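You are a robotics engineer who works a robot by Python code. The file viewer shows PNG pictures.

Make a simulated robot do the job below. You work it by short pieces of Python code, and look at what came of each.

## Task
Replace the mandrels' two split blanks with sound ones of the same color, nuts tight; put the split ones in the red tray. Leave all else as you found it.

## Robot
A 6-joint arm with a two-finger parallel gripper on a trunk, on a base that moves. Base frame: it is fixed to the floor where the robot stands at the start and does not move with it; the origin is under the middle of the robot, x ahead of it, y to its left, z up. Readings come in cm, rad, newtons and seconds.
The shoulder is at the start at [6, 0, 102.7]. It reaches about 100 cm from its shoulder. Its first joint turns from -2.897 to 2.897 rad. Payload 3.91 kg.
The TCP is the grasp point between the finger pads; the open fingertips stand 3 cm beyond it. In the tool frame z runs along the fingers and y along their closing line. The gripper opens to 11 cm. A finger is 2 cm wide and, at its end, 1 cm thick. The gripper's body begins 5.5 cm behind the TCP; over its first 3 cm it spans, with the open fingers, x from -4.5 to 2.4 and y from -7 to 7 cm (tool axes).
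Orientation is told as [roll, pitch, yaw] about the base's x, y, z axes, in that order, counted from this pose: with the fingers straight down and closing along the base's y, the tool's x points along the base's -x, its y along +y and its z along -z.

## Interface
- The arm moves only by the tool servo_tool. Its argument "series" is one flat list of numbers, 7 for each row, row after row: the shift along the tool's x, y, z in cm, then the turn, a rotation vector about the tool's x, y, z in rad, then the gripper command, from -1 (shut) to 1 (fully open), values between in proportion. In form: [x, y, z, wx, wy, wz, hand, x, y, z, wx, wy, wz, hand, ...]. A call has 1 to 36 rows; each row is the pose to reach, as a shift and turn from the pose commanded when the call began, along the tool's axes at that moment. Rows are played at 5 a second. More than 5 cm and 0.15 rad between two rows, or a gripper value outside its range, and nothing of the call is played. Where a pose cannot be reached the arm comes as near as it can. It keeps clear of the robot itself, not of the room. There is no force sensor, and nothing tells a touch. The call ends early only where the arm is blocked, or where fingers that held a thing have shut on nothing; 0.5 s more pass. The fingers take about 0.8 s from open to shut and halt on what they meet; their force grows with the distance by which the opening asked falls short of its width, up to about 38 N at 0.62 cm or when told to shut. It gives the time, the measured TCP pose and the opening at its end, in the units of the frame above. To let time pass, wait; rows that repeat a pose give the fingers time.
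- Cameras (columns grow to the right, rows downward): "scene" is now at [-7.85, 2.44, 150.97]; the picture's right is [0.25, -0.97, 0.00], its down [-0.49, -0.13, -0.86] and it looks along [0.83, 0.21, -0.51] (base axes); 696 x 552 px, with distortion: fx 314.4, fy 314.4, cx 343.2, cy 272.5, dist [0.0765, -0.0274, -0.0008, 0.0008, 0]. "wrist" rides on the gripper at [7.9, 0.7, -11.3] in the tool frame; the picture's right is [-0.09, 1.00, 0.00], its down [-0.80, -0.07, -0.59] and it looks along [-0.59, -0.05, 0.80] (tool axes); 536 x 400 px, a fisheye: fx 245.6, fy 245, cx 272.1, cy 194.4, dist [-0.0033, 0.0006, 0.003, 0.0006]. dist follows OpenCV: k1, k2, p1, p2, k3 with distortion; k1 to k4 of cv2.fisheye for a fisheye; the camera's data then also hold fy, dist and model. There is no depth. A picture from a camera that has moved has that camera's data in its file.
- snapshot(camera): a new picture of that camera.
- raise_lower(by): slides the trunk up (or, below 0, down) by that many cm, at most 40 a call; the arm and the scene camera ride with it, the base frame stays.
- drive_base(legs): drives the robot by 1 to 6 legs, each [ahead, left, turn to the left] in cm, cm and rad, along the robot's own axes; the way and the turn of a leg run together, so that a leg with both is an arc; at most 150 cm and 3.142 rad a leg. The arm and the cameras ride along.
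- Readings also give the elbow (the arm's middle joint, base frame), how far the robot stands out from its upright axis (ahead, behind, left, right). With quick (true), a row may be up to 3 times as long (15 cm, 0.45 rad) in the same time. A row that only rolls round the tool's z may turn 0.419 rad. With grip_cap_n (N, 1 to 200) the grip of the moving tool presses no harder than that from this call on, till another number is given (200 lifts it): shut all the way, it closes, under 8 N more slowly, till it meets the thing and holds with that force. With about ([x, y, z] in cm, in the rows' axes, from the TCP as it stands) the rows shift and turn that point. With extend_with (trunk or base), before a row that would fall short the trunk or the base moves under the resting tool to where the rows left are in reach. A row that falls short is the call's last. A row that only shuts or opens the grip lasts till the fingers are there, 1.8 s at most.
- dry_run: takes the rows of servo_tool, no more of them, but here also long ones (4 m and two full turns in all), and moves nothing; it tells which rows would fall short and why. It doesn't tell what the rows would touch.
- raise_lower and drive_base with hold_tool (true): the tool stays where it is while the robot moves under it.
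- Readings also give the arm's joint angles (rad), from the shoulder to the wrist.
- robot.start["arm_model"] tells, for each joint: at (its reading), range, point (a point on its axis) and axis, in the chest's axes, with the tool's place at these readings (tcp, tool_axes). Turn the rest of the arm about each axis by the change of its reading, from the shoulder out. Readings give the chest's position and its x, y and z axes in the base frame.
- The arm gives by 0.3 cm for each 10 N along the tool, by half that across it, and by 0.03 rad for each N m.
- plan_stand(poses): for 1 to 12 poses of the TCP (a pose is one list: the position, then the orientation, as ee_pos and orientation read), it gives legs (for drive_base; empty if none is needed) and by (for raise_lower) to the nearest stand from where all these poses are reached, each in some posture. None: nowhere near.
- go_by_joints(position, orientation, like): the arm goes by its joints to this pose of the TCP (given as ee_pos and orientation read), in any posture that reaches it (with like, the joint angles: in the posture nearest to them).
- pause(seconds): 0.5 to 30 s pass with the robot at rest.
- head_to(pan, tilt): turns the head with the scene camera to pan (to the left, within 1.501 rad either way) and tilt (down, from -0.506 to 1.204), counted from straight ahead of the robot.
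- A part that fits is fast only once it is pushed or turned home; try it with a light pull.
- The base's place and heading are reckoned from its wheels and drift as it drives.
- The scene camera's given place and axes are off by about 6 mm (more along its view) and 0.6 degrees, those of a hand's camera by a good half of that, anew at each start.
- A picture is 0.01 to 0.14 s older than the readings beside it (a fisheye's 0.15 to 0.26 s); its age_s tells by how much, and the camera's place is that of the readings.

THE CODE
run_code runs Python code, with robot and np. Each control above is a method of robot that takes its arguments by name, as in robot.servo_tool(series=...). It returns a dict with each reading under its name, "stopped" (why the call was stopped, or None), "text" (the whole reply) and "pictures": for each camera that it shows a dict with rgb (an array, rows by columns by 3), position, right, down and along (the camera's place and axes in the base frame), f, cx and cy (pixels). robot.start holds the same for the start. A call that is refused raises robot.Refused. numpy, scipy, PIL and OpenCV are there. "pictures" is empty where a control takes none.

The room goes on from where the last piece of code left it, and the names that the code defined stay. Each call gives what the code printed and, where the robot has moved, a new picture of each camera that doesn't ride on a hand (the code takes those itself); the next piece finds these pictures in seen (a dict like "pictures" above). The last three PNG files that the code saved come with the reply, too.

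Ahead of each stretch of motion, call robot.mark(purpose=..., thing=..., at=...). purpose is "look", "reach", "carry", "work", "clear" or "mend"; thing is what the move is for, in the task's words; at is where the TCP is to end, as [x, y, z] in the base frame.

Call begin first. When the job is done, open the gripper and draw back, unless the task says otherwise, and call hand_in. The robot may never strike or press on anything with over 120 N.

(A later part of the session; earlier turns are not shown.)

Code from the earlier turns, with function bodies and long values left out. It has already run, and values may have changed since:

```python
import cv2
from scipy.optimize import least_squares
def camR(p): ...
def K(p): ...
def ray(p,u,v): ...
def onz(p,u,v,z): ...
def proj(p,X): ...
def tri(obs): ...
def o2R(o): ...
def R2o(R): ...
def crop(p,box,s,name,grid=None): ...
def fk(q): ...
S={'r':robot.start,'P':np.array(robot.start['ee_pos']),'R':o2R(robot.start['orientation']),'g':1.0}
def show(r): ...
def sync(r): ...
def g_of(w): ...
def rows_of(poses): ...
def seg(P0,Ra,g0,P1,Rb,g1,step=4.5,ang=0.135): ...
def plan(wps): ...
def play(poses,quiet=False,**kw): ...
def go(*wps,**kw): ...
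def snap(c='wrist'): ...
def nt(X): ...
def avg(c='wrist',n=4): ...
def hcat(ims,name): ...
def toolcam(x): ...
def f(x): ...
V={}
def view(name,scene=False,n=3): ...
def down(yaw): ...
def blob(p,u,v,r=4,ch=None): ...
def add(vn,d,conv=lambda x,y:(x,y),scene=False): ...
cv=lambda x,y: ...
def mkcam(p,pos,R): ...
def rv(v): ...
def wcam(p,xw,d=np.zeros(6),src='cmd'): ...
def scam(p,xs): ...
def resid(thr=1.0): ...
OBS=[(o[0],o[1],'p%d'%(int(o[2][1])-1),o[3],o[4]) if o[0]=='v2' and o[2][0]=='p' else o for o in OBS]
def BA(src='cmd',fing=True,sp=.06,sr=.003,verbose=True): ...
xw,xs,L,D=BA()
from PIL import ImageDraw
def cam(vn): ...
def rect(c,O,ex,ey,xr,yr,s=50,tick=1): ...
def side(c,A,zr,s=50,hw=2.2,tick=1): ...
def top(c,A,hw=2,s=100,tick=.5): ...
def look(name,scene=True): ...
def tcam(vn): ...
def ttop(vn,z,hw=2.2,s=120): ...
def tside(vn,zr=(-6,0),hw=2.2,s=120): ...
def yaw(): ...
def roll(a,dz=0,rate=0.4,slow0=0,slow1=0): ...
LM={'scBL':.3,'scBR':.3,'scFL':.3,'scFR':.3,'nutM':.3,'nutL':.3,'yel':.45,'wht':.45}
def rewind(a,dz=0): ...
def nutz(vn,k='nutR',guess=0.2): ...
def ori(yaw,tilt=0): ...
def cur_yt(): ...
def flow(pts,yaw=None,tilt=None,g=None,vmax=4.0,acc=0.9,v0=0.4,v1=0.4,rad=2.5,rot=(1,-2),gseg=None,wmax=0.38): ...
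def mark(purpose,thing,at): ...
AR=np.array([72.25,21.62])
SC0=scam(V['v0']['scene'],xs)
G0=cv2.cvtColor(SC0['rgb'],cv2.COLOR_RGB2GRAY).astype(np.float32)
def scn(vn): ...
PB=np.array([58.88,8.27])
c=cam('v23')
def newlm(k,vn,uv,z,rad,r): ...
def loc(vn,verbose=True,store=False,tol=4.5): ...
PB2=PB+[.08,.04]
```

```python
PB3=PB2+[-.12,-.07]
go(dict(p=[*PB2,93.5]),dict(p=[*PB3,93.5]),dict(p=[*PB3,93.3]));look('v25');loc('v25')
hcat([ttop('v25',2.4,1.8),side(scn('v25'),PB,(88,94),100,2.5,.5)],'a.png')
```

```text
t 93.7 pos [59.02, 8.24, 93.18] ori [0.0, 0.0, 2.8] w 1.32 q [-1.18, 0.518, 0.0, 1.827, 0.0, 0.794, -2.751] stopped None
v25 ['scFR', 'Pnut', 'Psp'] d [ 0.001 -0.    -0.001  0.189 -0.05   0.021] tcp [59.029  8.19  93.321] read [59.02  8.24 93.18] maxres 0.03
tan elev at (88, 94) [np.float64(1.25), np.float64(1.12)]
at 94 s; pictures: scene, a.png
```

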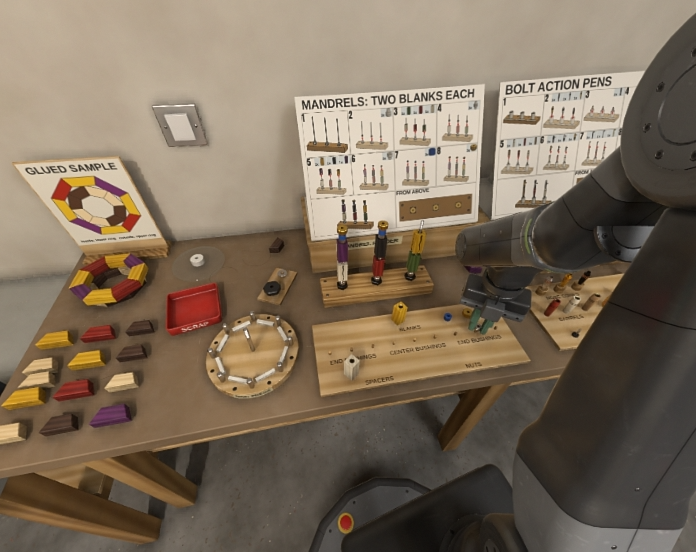

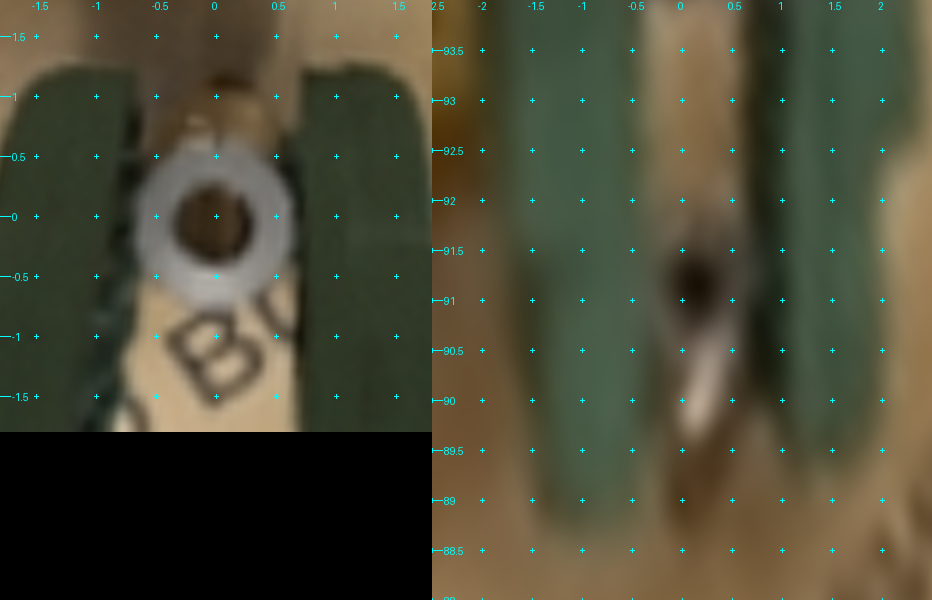

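```python
go(dict(p=[*PB3,92.62],step=.35))
mark('clear','end bushing of the right mandrel',[*PB3,97])
go(dict(g=g_of(3.0)));look('v26');loc('v26')
hcat([ttop('v26',2.4,1.8),top(cam('v22'),np.r_[AR,105.25],2,100),top(scn('v26'),np.r_[60,73,88.5],11,25,2)],'a.png')
print([onz(scn('v26'),*uv,90.3) for uv in [(167,294),(217.5,283),(221.5,318),(166,329)]])
crop(scn('v26'),(150,270,240,345),10,'b.png',10)
```

```text
t 94.9 pos [58.97, 8.18, 92.66] ori [0.002, 0.0, 2.8] w 1.32 q [-1.182, 0.531, 0.0, 1.833, -0.002, 0.778, -2.749] stopped None
t 95.6 pos [58.89, 8.26, 92.59] ori [0.002, 0.0, 2.8] w 3.0 q [-1.183, 0.531, 0.0, 1.833, -0.002, 0.777, -2.747] stopped None
v26 ['scBR', 'scFR', 'Pnut', 'Psp'] d [-0.001  0.004  0.002  0.175  0.018  0.054] tcp [59.015  8.258 92.674] read [58.9   8.25 92.61] maxres 0.4
[array([63.159, 78.659, 90.3  ]), array([67.358, 68.307, 90.3  ]), array([57.29 , 63.844, 90.3  ]), array([53.766, 74.465, 90.3  ])]
at 96 s; pictures: scene, a.png, b.png
```

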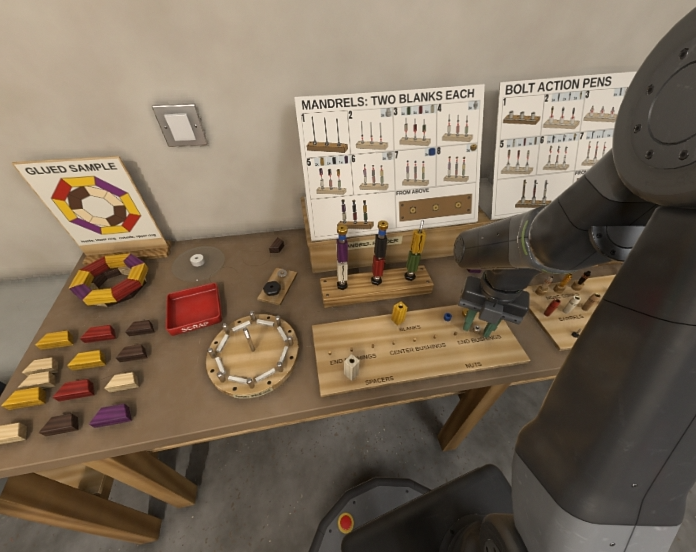

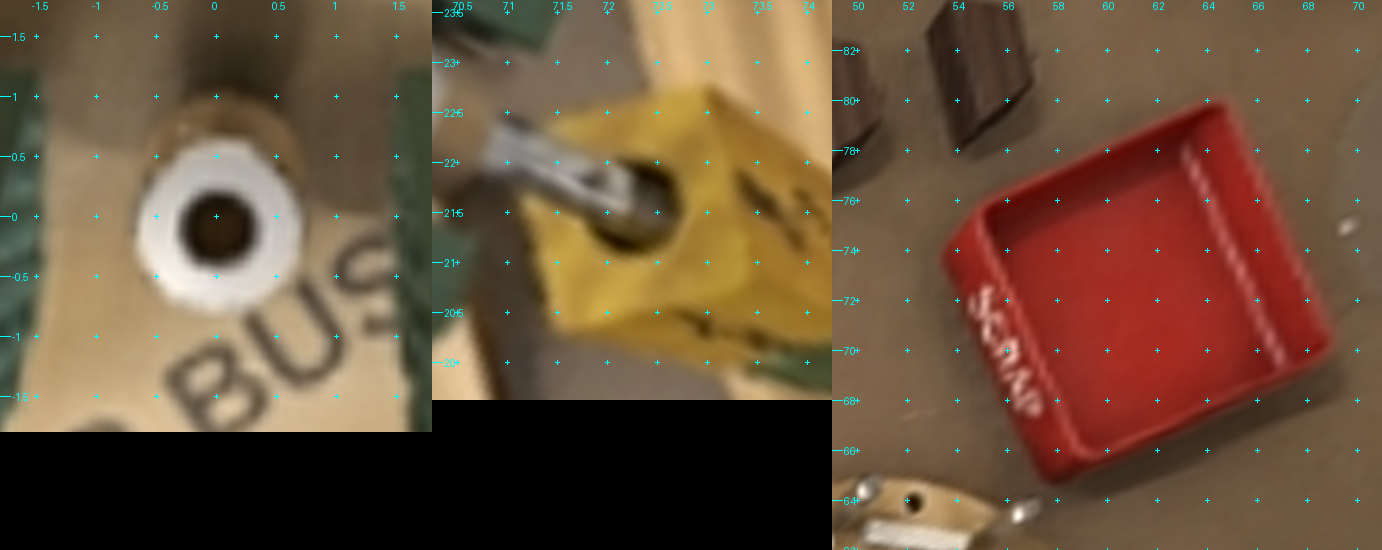

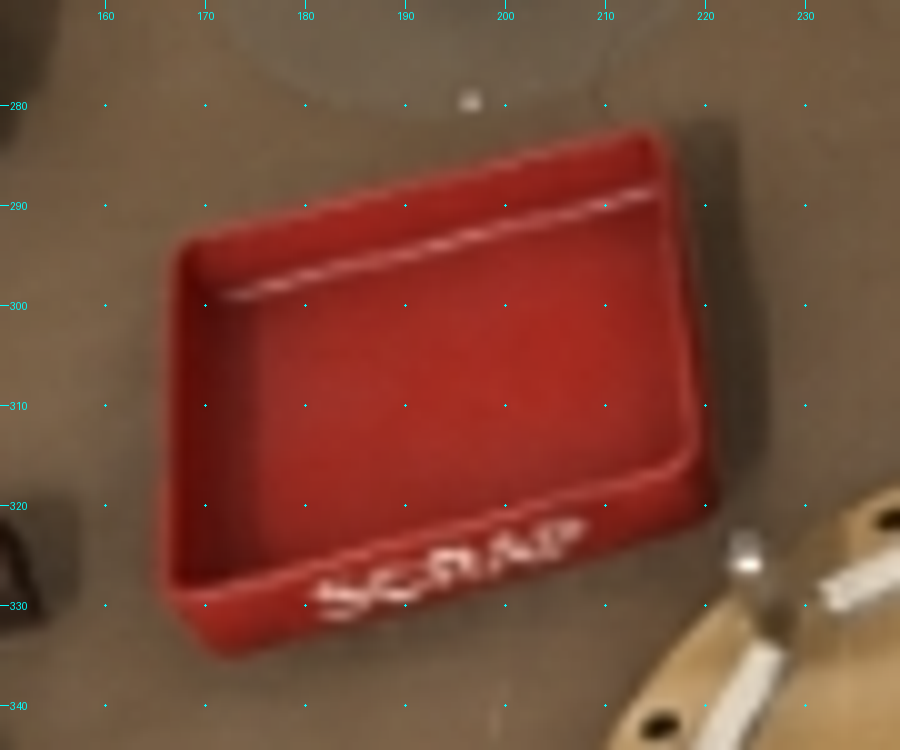

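```python
newlm('Pbu','v26',(272.7,164),92.674-2.4,.33,7.5)
AR=np.array([72.25,21.6])
mark('reach','split yellow blank',[*AR,105.7])
play(flow([[*PB3,100],[*(PB3+[3,2.5]),112],[*AR,115],[*AR,105.7]],yaw=1.78,g=g_of(4.0)));look('v27');loc('v27',store=True)
hcat([ttop('v27',0.5,2.4),crop(V['v27'],(200,70,350,230),4,None,10)],'a.png')
```

```text
Pbu [58.901  8.268 90.274]
t 100.0 pos [72.33, 21.62, 105.85] ori [0.0, 0.0, 1.781] w 4.01 q [-1.417, 0.593, 0.0, 1.26, 0.002, 1.286, -1.496] stopped None
v27 ['scBR', 'scFR', 'yel', 'Pnut', 'Psp', 'Pbu'] d [ 0.007 -0.001 -0.001 -0.054 -0.303  0.113] tcp [ 72.196  21.297 105.813] read [ 72.32  21.58 105.88] maxres 0.69
at 100 s; pictures: scene, a.png
```

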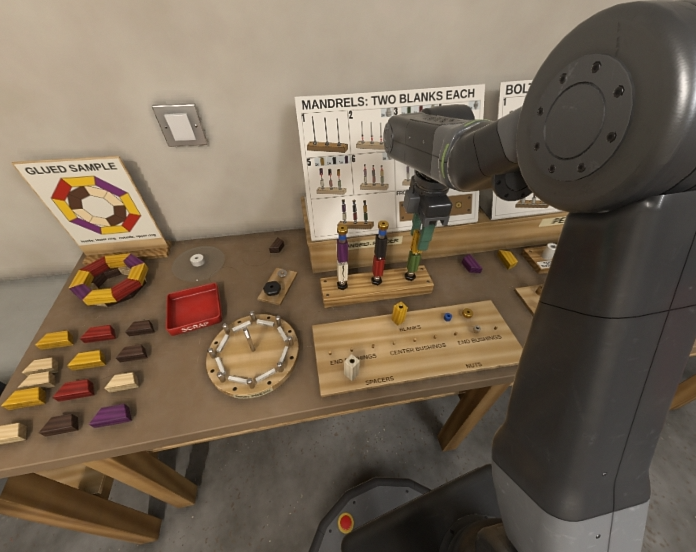

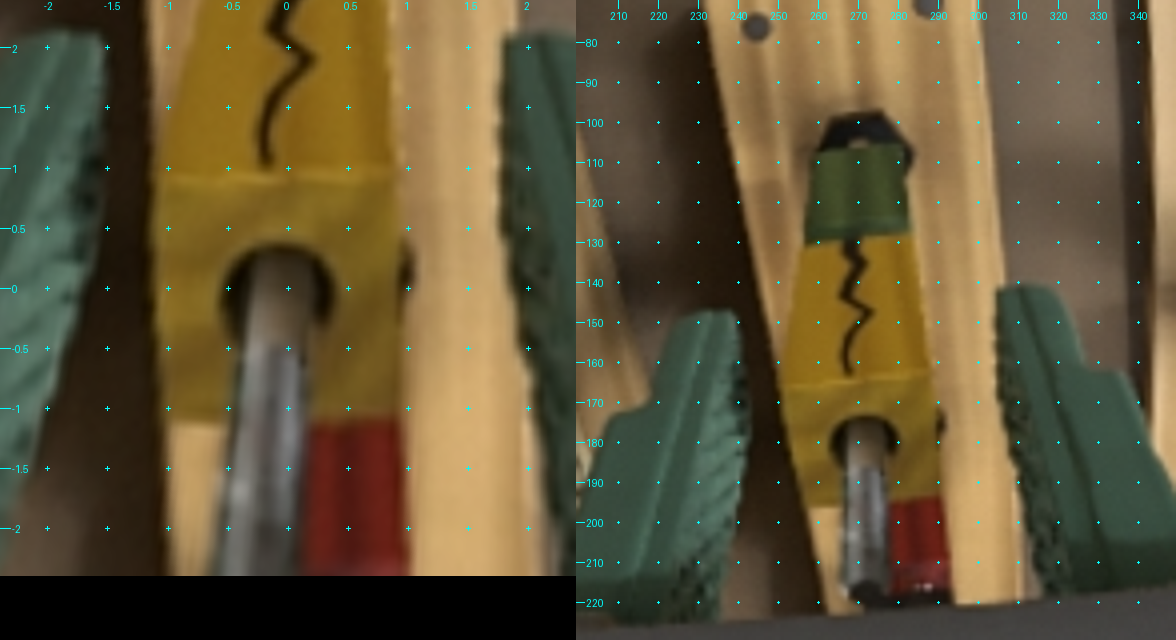

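```python
A2=AR+[.06,.02]
go(dict(p=[*A2,105.7]),dict(g=-1));look('v28');loc('v28',store=True)
TY=np.array([61.0,73.6])
mark('carry','split yellow blank',[*TY,94.4])
play(flow([[*A2,117],[62,29,116],[58,58,110],[*TY,102],[*TY,95.4]],rad=2,v0=.25,acc=.5));look('v29')
crop(V['v29'],(100,20,440,240),3.2,'a.png',20)
hcat([side(scn('v29'),AR,(97,110),50,2.5,1),side(scn('v29'),TY,(85,98),50,5,1),ttop('v28',.5,1.8)],'b.png')
```

```text
t 102.3 pos [72.35, 21.63, 105.77] ori [-0.005, 0.001, 1.78] w 2.09 q [-1.419, 0.592, 0.0, 1.26, -0.003, 1.281, -1.492] stopped None
v28 ['scBR', 'scFR', 'yel', 'Pnut', 'Psp', 'Pbu'] d [ 0.005 -0.001  0.    -0.02  -0.237  0.121] tcp [ 72.29   21.383 105.821] read [ 72.36  21.63 105.77] maxres 0.75
t 109.5 pos [61.09, 73.53, 95.39] ori [-0.002, -0.002, 1.78] w 2.08 q [-2.19, 1.169, 0.0, 0.485, -0.002, 1.484, -0.723] stopped None
tan elev at (97, 110) [np.float64(0.92), np.float64(0.69)]
tan elev at (85, 98) [np.float64(1.08), np.float64(0.86)]
at 110 s; pictures: scene, a.png, b.png
```

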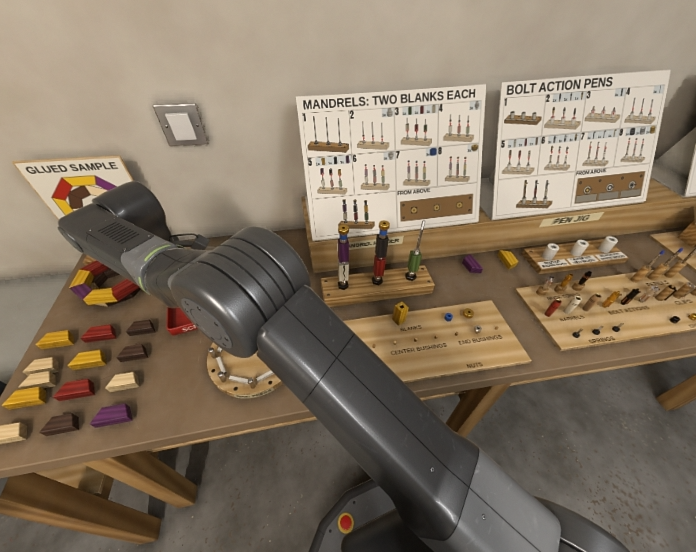

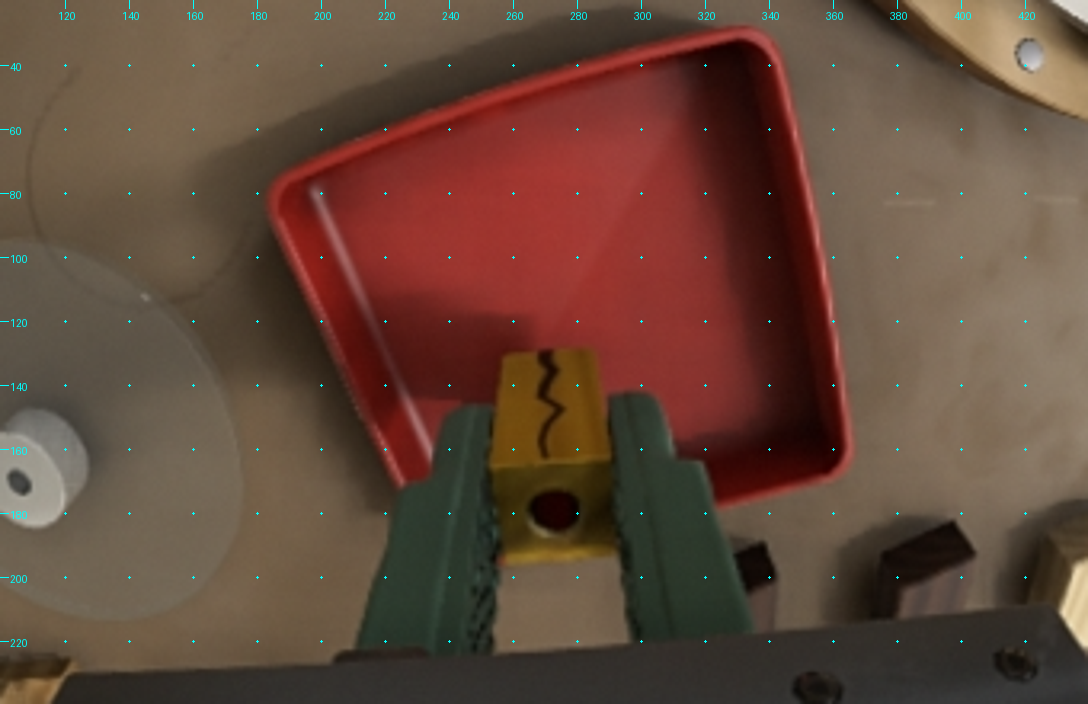

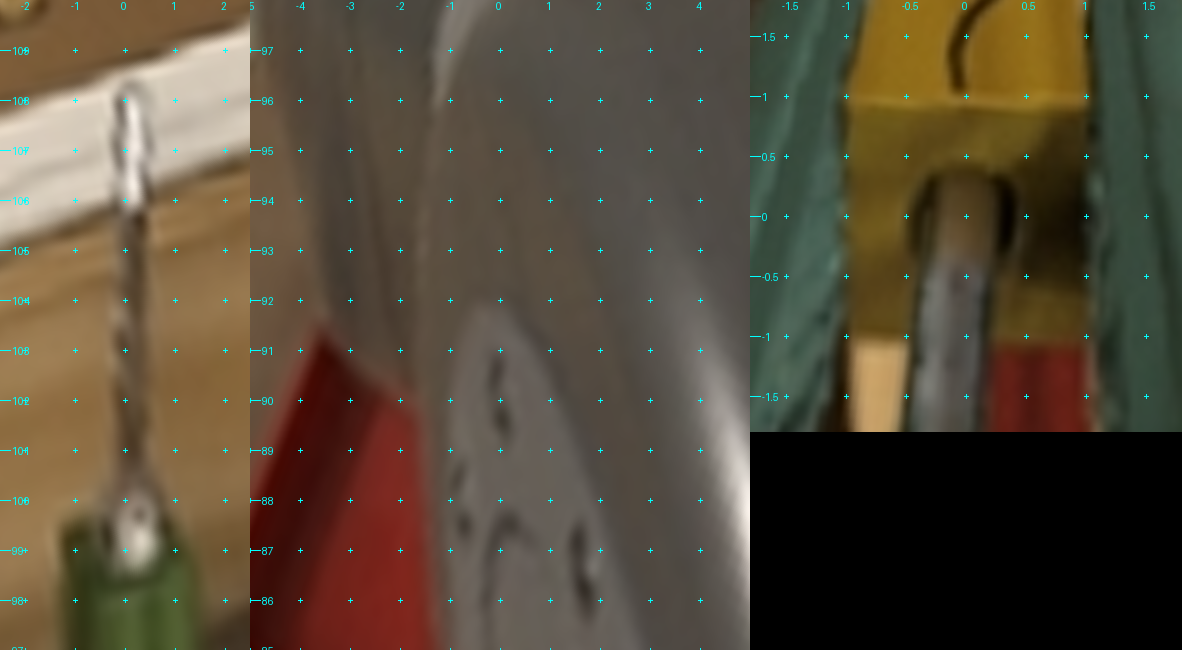

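```python
go(dict(p=[*TY,94.2],step=.4));look('v30')
crop(V['v30'],(200,70,350,230),4,'a.png',10)
```

```text
t 111.1 pos [60.95, 73.55, 94.2] ori [-0.002, -0.002, 1.78] w 2.08 q [-2.19, 1.18, 0.0, 0.499, -0.002, 1.459, -0.723] stopped None
at 112 s; pictures: scene, a.png
```

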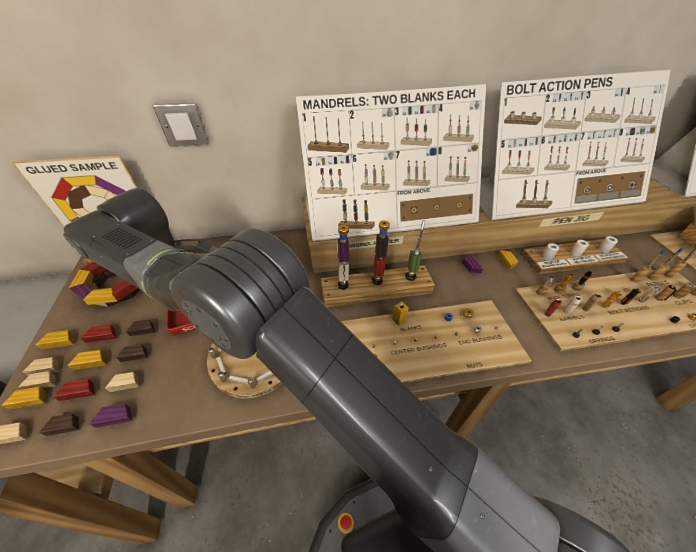

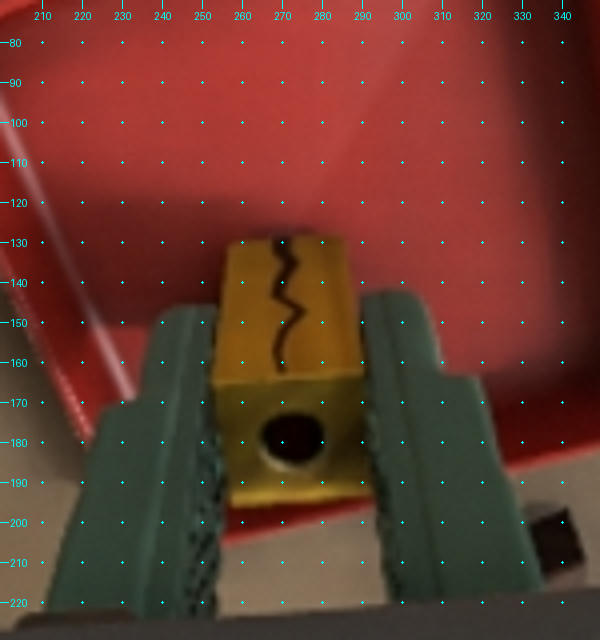

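```python
go(dict(p=[*TY,93.85],step=.2))
mark('clear','split yellow blank',[*TY,101])
go(dict(g=g_of(4.2)));look('v31')
def overlay(c,box,s,segs,name=None,col=(0,255,255)):
    im=crop(c,box,s,None);d=ImageDraw.Draw(im)
    for sg in segs:
        uv=proj(c,np.array(sg));d.line([((u-box[0]+.5)*s,(v-box[1]+.5)*s) for u,v in uv],fill=col)
    if name: im.save(name)
    return im
def handsegs(P,R):
    o=[]
    for z in(-5.5,-8.5,-11.5):
        o.append([P+R@np.array([x,y,z]) for x,y in[(-4.5,-7),(2.4,-7),(2.4,7),(-4.5,7),(-4.5,-7)]])
    for z,r_ in((-16,5),(-20.5,7)):
        o.append([P+R@np.array([r_*np.cos(a),r_*np.sin(a),z]) for a in np.linspace(0,6.283,25)])
    o.append([P+R@np.array([2.4,0,-11.3]),P+R@np.array([7.9,.7,-11.3])])
    return o
hcat([overlay(scn('v0'),(440,0,620,230),3.5,handsegs(V['v0']['P'],V['v0']['R'])),overlay(scn('v27'),(370,90,500,260),4.7,handsegs(V['v27']['P'],V['v27']['R']))],'a.png')
hcat([overlay(scn('v18'),(405,190,535,335),5,handsegs(V['v18']['P'],V['v18']['R'])),crop(V['v31'],(200,70,350,230),4,None,10)],'b.png')
```

```text
t 112.1 pos [60.98, 73.52, 94.01] ori [-0.003, -0.002, 1.78] w 2.08 q [-2.19, 1.18, 0.0, 0.504, -0.002, 1.452, -0.721] stopped None
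t 112.9 pos [61.02, 73.57, 93.87] ori [-0.002, 0.0, 1.78] w 4.14 q [-2.19, 1.182, 0.0, 0.503, -0.002, 1.454, -0.721] stopped None
at 113 s; pictures: scene, a.png, b.png
```

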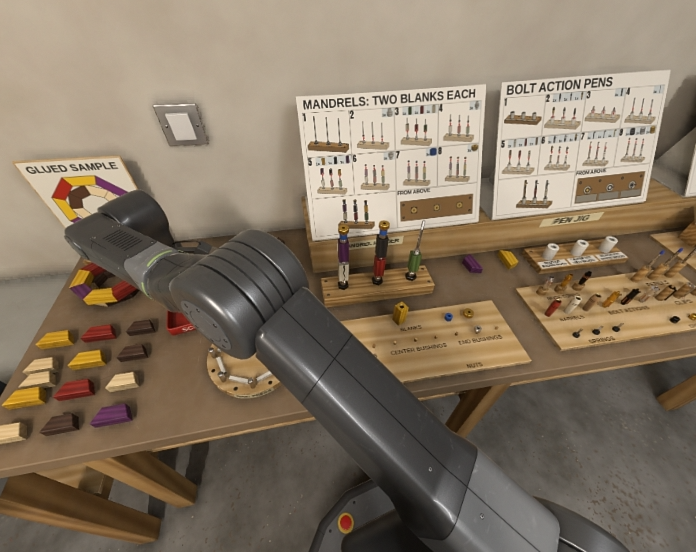

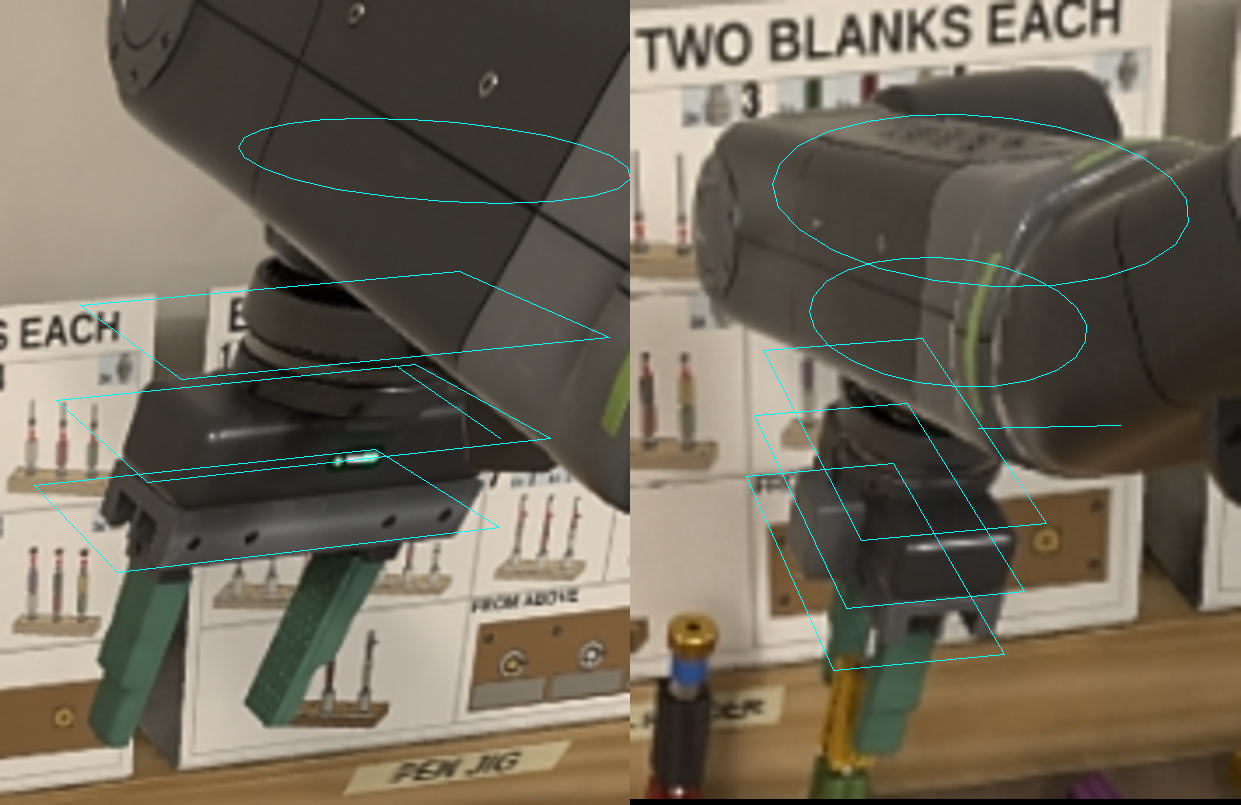

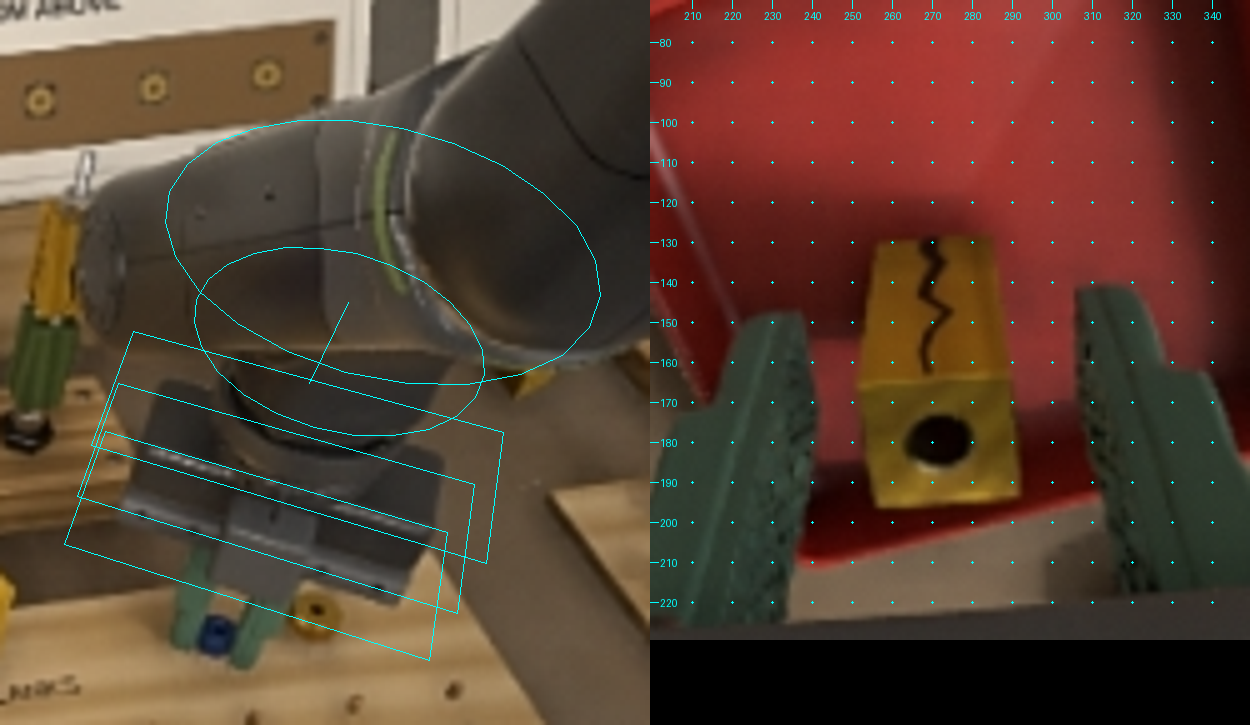

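```python
PY=L['yel'][:2]+[-.1,.05]
mark('reach','sound yellow blank',[*PY,94.65])
play(flow([[*TY,104],[55.5,48,107],[*PY,103],[*PY,94.65]],yaw=2.27,g=g_of(4.2)));look('v32');loc('v32',store=True)
hcat([ttop('v32',0.55,2.4),crop(V['v32'],(200,70,350,230),4,None,10)],'a.png')
crop(V['v32'],(0,0,536,300),2.2,'b.png')
```

```text
t 118.3 pos [60.55, 24.78, 94.59] ori [-0.003, -0.001, 2.269] w 4.14 q [-1.566, 0.539, 0.0, 1.73, 0.002, 0.869, -1.836] stopped None
v32 ['yel'] d [-0.     0.     0.    -0.028 -0.21   0.014] tcp [60.39  24.55  94.664] read [60.55 24.77 94.61] maxres 0.03
at 119 s; pictures: scene, a.png, b.png
```

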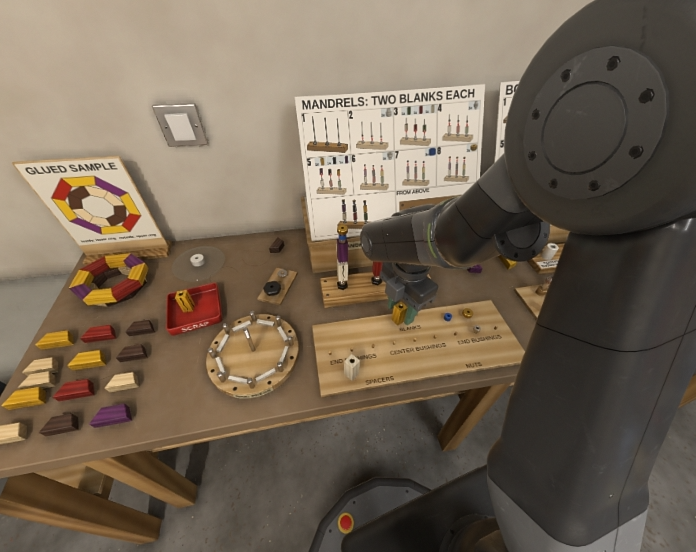

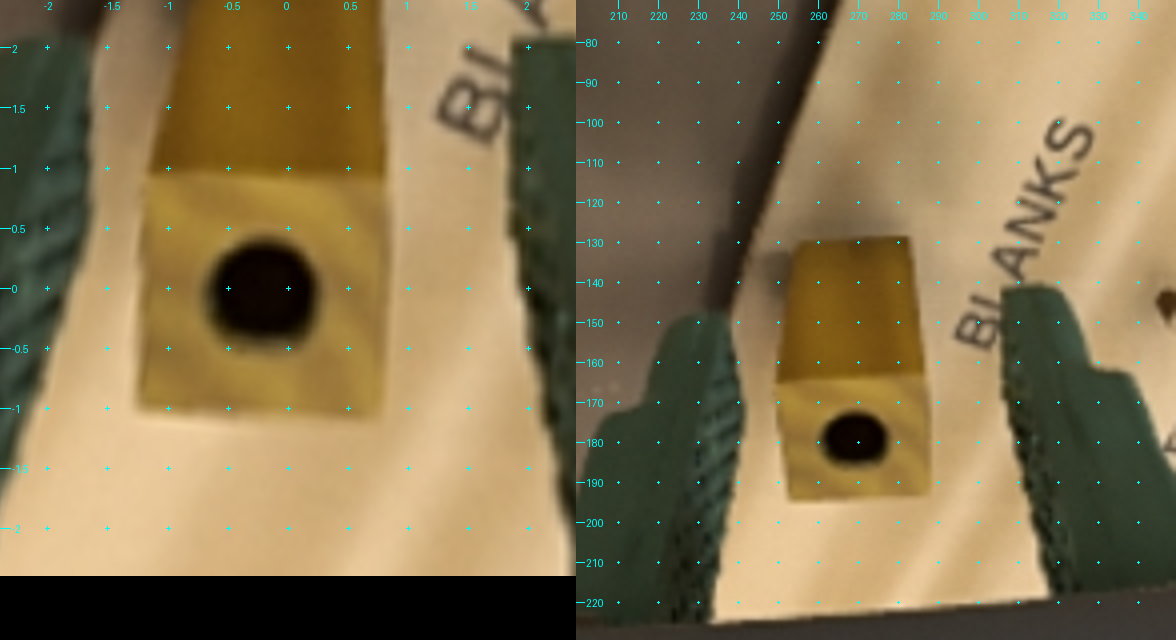

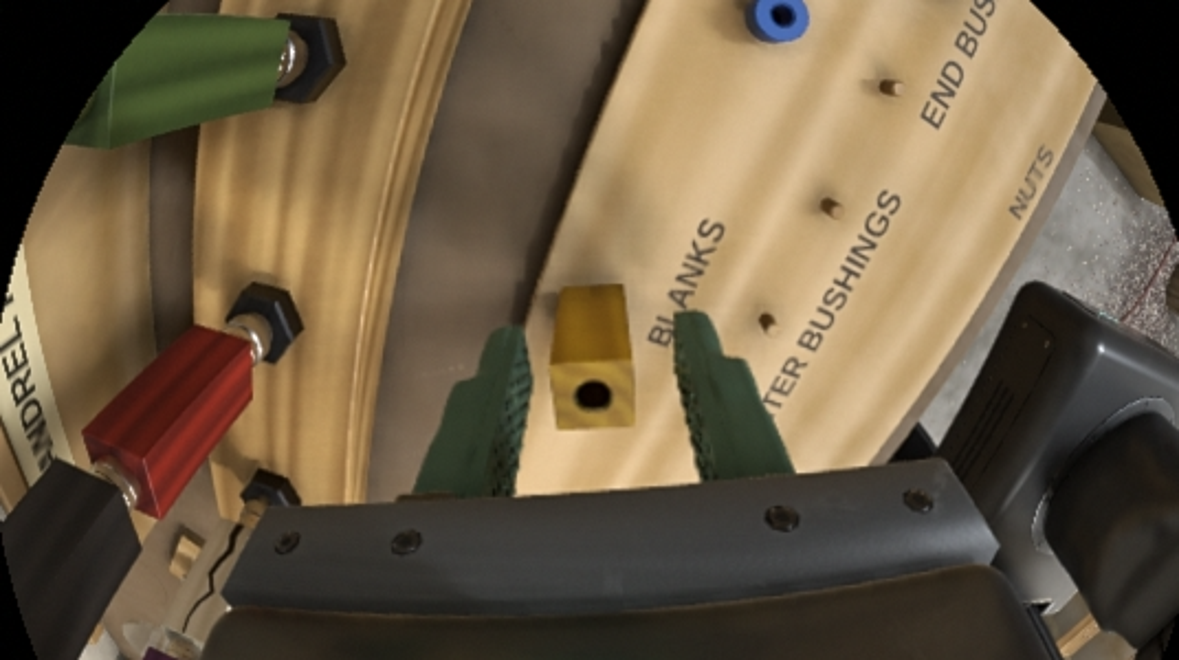

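```python
def tsh(x=0,y=0,z=0): return S['P']+S['R']@np.array([x,y,z])
LM.pop('yel')
go(dict(p=tsh(0,-.2),R=ori(2.3)),dict(g=-1));look('v33')
P0=S['P'].copy()
mark('carry','sound yellow blank',[*AR,105.7])
play(flow([[*P0[:2],112],[67,23,118.5],[*AR,118],[*AR,114.8]],yaw=3.1,rot=(1,-2),v1=.25));look('v34');loc('v34')
hcat([ttop('v33',0.55,1.8),ttop('v34',0.55,1.8),side(scn('v34'),AR,(105,112),80,2.5,.5)],'a.png')
crop(V['v34'],(200,50,350,210),5,'b.png',10)
```

```text
t 120.8 pos [60.75, 24.91, 94.61] ori [0.004, 0.002, 2.301] w 2.08 q [-1.569, 0.545, 0.0, 1.723, -0.003, 0.876, -1.861] stopped None
t 125.6 pos [72.27, 21.63, 114.83] ori [0.004, -0.002, 3.097] w 2.08 q [-1.419, 0.531, 0.0, 1.094, -0.003, 1.518, -2.808] stopped None
v34 ['scBL', 'scBR', 'scFR', 'nutM', 'nutL', 'Pnut', 'Psp'] d [-0.004  0.    -0.003  0.    -0.048  0.084] tcp [ 72.25   21.552 114.884] read [ 72.28  21.63 114.81] maxres 0.43
tan elev at (105, 112) [np.float64(0.78), np.float64(0.65)]
at 126 s; pictures: scene, a.png, b.png
```

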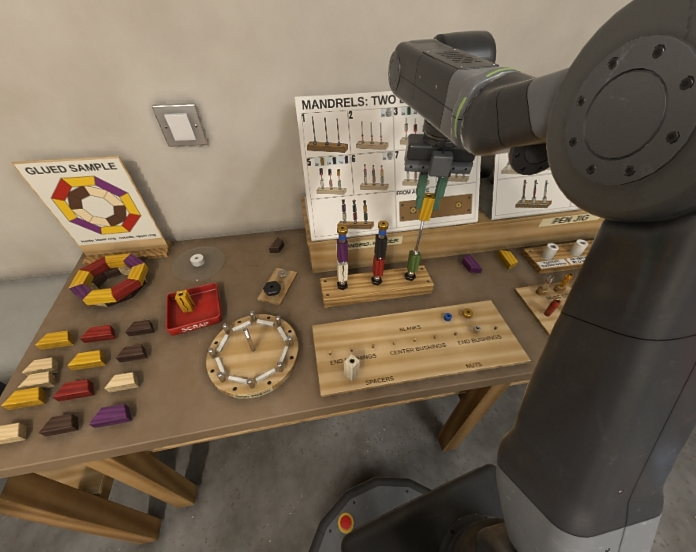

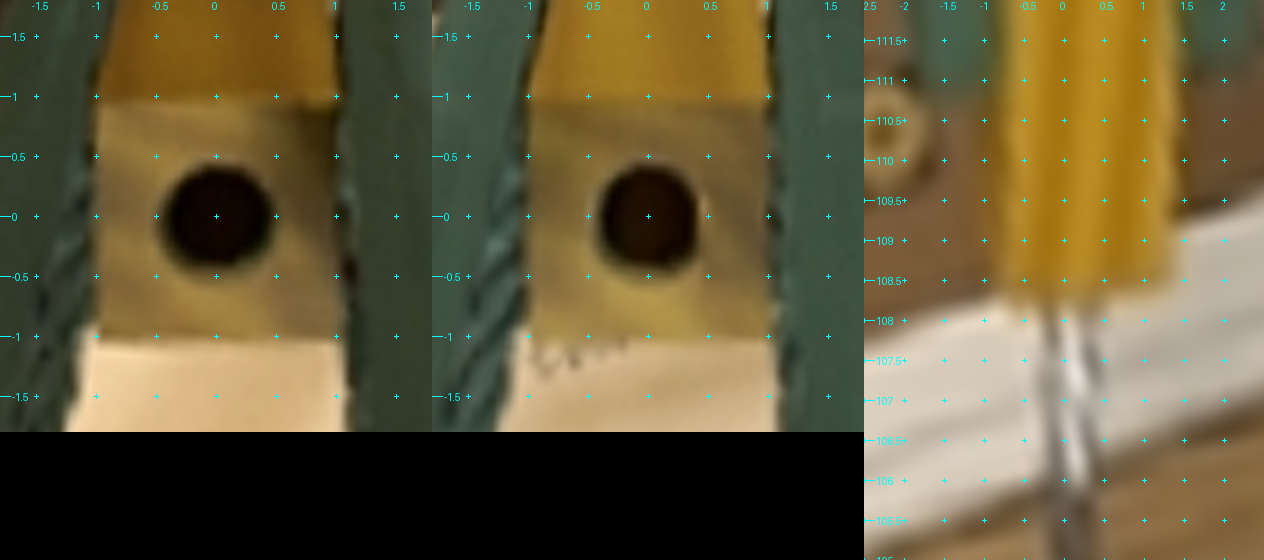

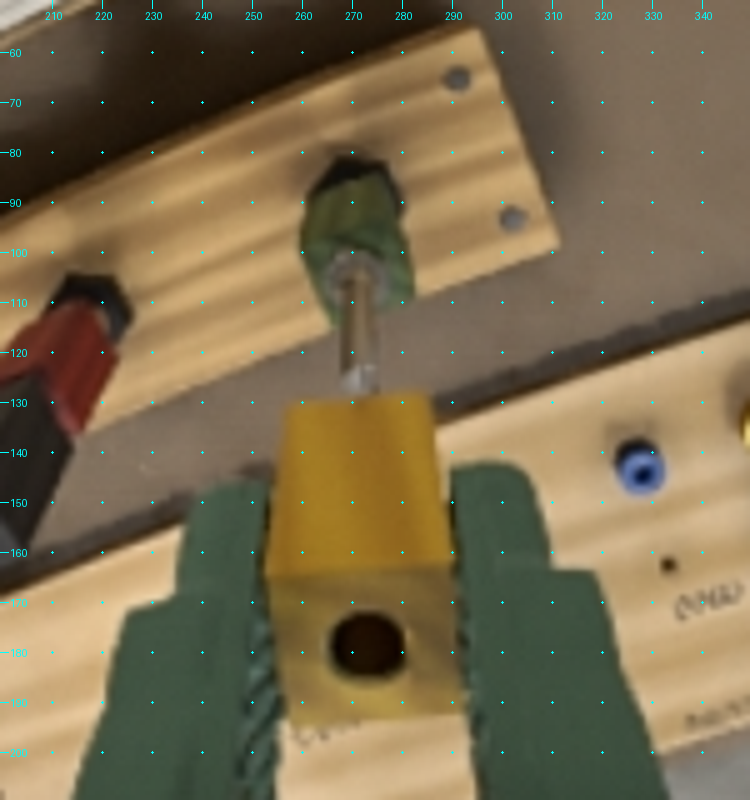

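```python
def lag(): return S['r']['ee_pos'][2]-S['P'][2]
go(dict(p=[*AR,113.6],step=.4));print('lag',lag())
if lag()<.25:
    play(flow([[*AR,106.0]],v1=.2,acc=.5));print('lag',lag())
    if lag()<.25:
        go(dict(p=[*AR,105.55],step=.25));print('lag',lag())
look('v35');loc('v35')
hcat([ttop('v35',0.55,1.8),side(scn('v35'),AR,(97,110),50,2.5,1),side(scn('v26'),AR,(97,110),50,2.5,1)],'a.png')
```

```text
t 127.0 pos [72.3, 21.68, 113.66] ori [0.004, 0.0, 3.097] w 2.08 q [-1.419, 0.534, 0.0, 1.121, -0.002, 1.485, -2.81] stopped None
lag 0.060000000000002274
t 128.9 pos [72.23, 21.55, 106.09] ori [0.002, 0.002, 3.096] w 2.08 q [-1.419, 0.59, 0.0, 1.257, -0.002, 1.29, -2.81] stopped None
lag 0.09000000000000341
t 129.5 pos [72.42, 21.56, 105.8] ori [0.002, 0.004, 3.096] w 2.08 q [-1.419, 0.592, 0.0, 1.26, -0.002, 1.283, -2.81] stopped None
lag 0.25
v35 ['scBL', 'scBR', 'Pnut', 'Psp'] d [ 0.     0.    -0.006  0.14  -0.135  0.287] tcp [ 72.39   21.465 105.837] read [ 72.42  21.56 105.8 ] maxres 0.42
tan elev at (97, 110) [np.float64(0.92), np.float64(0.69)]
tan elev at (97, 110) [np.float64(0.92), np.float64(0.69)]
at 130 s; pictures: scene, a.png
```

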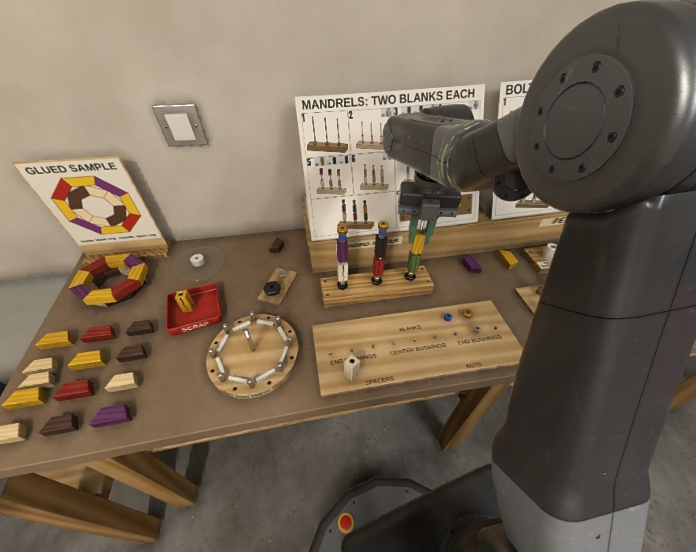

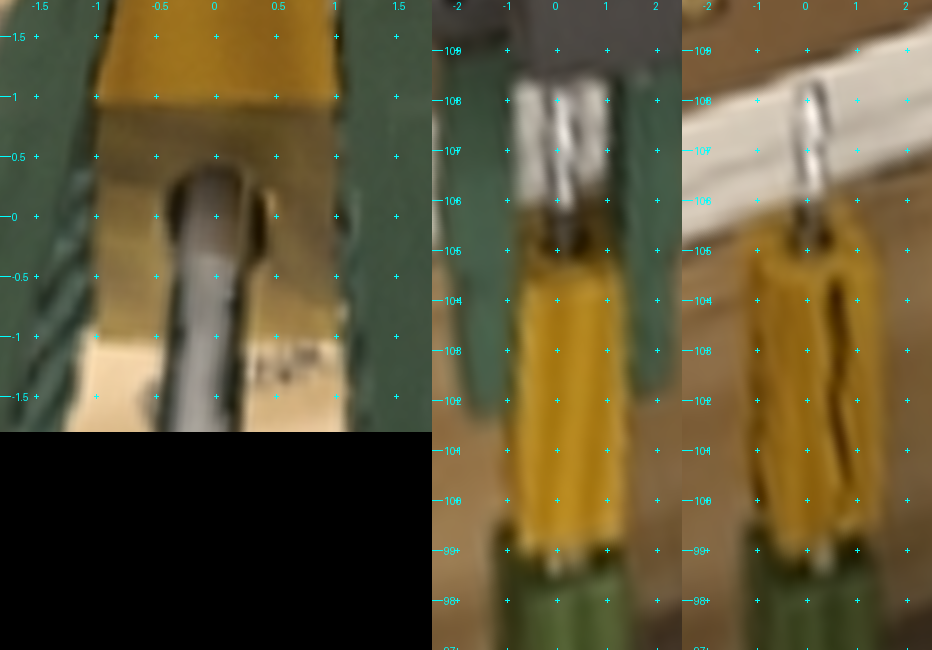

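```python
mark('clear','sound yellow blank',[*AR,113])
go(dict(p=[*AR,105.75]),dict(g=g_of(3.6)))
PB4=PB3+[-.06,0]
mark('reach','end bushing of the right mandrel',[*PB4,92.6])
play(flow([[*AR,114.5],[*(PB4+[2,2]),111.5],[*PB4,101],[*PB4,92.6]],yaw=2.8,g=g_of(3.0),v1=.25));look('v36');loc('v36',store=True)
def inhand(vn,z,uv=None,r=7.5):
    c=tcam(vn);u=blob(c,*(proj(c,[0,0,z]) if uv is None else uv),r);return onz(c,*u,z)
print(inhand('v36',2.4),inhand('v23',2.4),inhand('v22',2.4))
hcat([ttop('v36',2.4,1.8),side(scn('v36'),AR,(97,110),50,2.5,1),side(scn('v26'),AR,(97,110),50,2.5,1)],'a.png')
```

```text
t 130.7 pos [72.27, 21.49, 105.78] ori [0.002, 0.002, 3.096] w 3.58 q [-1.419, 0.59, 0.0, 1.265, -0.002, 1.281, -2.81] stopped None
t 134.3 pos [58.78, 8.13, 92.47] ori [-0.002, -0.003, 2.803] w 2.96 q [-1.18, 0.531, 0.0, 1.836, 0.003, 0.777, -2.756] stopped None
v36 ['scFR', 'Pnut', 'Psp', 'Pbu'] d [ 0.001 -0.002  0.001  0.095  0.002  0.062] tcp [58.875  8.242 92.662] read [58.78  8.12 92.49] maxres 0.12
[ 0.004 -0.029  2.4  ] [-0.035 -0.007  2.4  ] [-0.044 -0.006  2.4  ]
tan elev at (97, 110) [np.float64(0.92), np.float64(0.69)]
tan elev at (97, 110) [np.float64(0.92), np.float64(0.69)]
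at 135 s; pictures: scene, a.png
```

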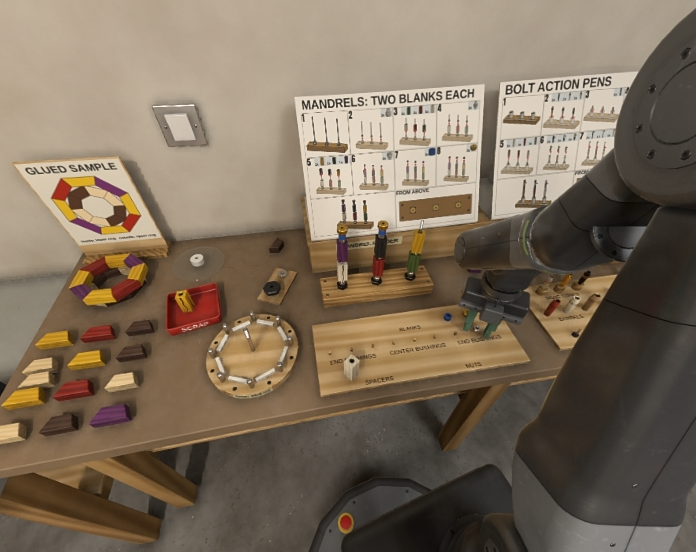

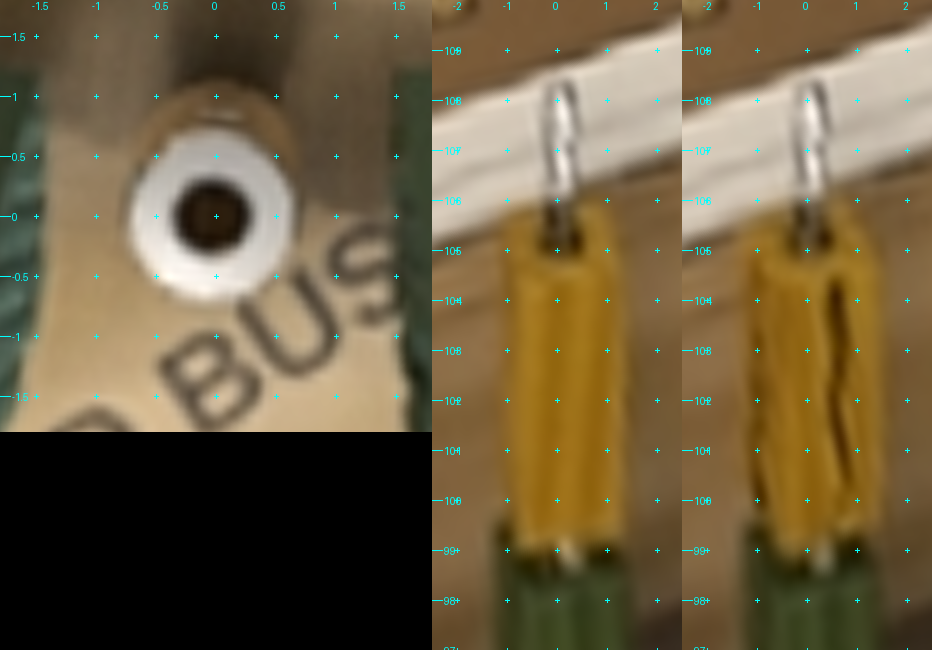

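```python
LM.pop('Pbu')
go(dict(g=-1))
AR=np.array([72.22,21.62])
mark('carry','end bushing of the right mandrel',[*AR,108.3])
play(flow([[*PB4,101],[*(PB4+[3,2.5]),113.5],[*AR,116.5],[*AR,112.5]],v0=.25,v1=.2,rad=2));look('v37');loc('v37',store=True)
def axis_at(vn,ztop,zb,r=7.5):
    h=inhand(vn,ztop,r=r);c=cam(vn);return h,c['Pt']+c['Rt']@np.array([h[0],h[1],zb])
for k in('v21','v22'): loc(k)
print(axis_at('v37',2.4,3.8),axis_at('v22',2.4,3.8))
# rod tip from the pictures in which it shows
for k,uv in (('v16',(271.5,172)),('v20',(272.8,183.3))):
    c=dict(cam(k));c['rgb']=255-c['rgb'];u=blob(c,*uv,5.5,2);print(k,u,onz(c,*u,108.3))
hcat([ttop('v37',2.4,2.2,100),ttop('v22',2.4,2.2,100),side(scn('v37'),AR,(106,112),80,2.5,.5)],'a.png')
```

```text
t 136.2 pos [58.74, 8.14, 92.47] ori [-0.001, 0.004, 2.803] w 1.28 q [-1.182, 0.529, 0.0, 1.84, 0.0, 0.771, -2.752] stopped None
t 139.7 pos [72.27, 21.66, 112.49] ori [-0.001, 0.004, 2.803] w 1.27 q [-1.419, 0.538, 0.0, 1.15, 0.0, 1.45, -2.515] stopped None
v37 ['scBL', 'scBR', 'scFR', 'nutM', 'Pnut', 'Psp'] d [-0.001 -0.005  0.002 -0.123 -0.09   0.047] tcp [ 72.097  21.53  112.547] read [ 72.28  21.65 112.54] maxres 0.33
v21 ['scBL', 'scBR', 'scFR', 'Pnut', 'Psp'] d [ 0.001 -0.    -0.002  0.025 -0.151  0.03 ] tcp [ 72.275  21.469 108.38 ] read [ 72.33  21.51 108.41] maxres 0.22
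v22 ['scBL', 'scBR', 'scFR', 'nutM', 'Pnut', 'Psp'] d [-0.002 -0.    -0.    -0.023 -0.116  0.02 ] tcp [ 72.227  21.504 113.22 ] read [ 72.31  21.59 113.22] maxres 0.31
(array([ 0.011, -0.02 ,  2.4  ]), array([ 72.131,  21.542, 108.747])) (array([-0.044, -0.006,  2.4  ]), array([ 72.189,  21.517, 109.42 ]))
v16 [271.229 172.211] [ 72.257  21.587 108.3  ]
v20 [272.757 183.673] [ 72.26  21.55 108.3 ]
tan elev at (106, 112) [np.float64(0.76), np.float64(0.65)]
at 140 s; pictures: scene, a.png
```

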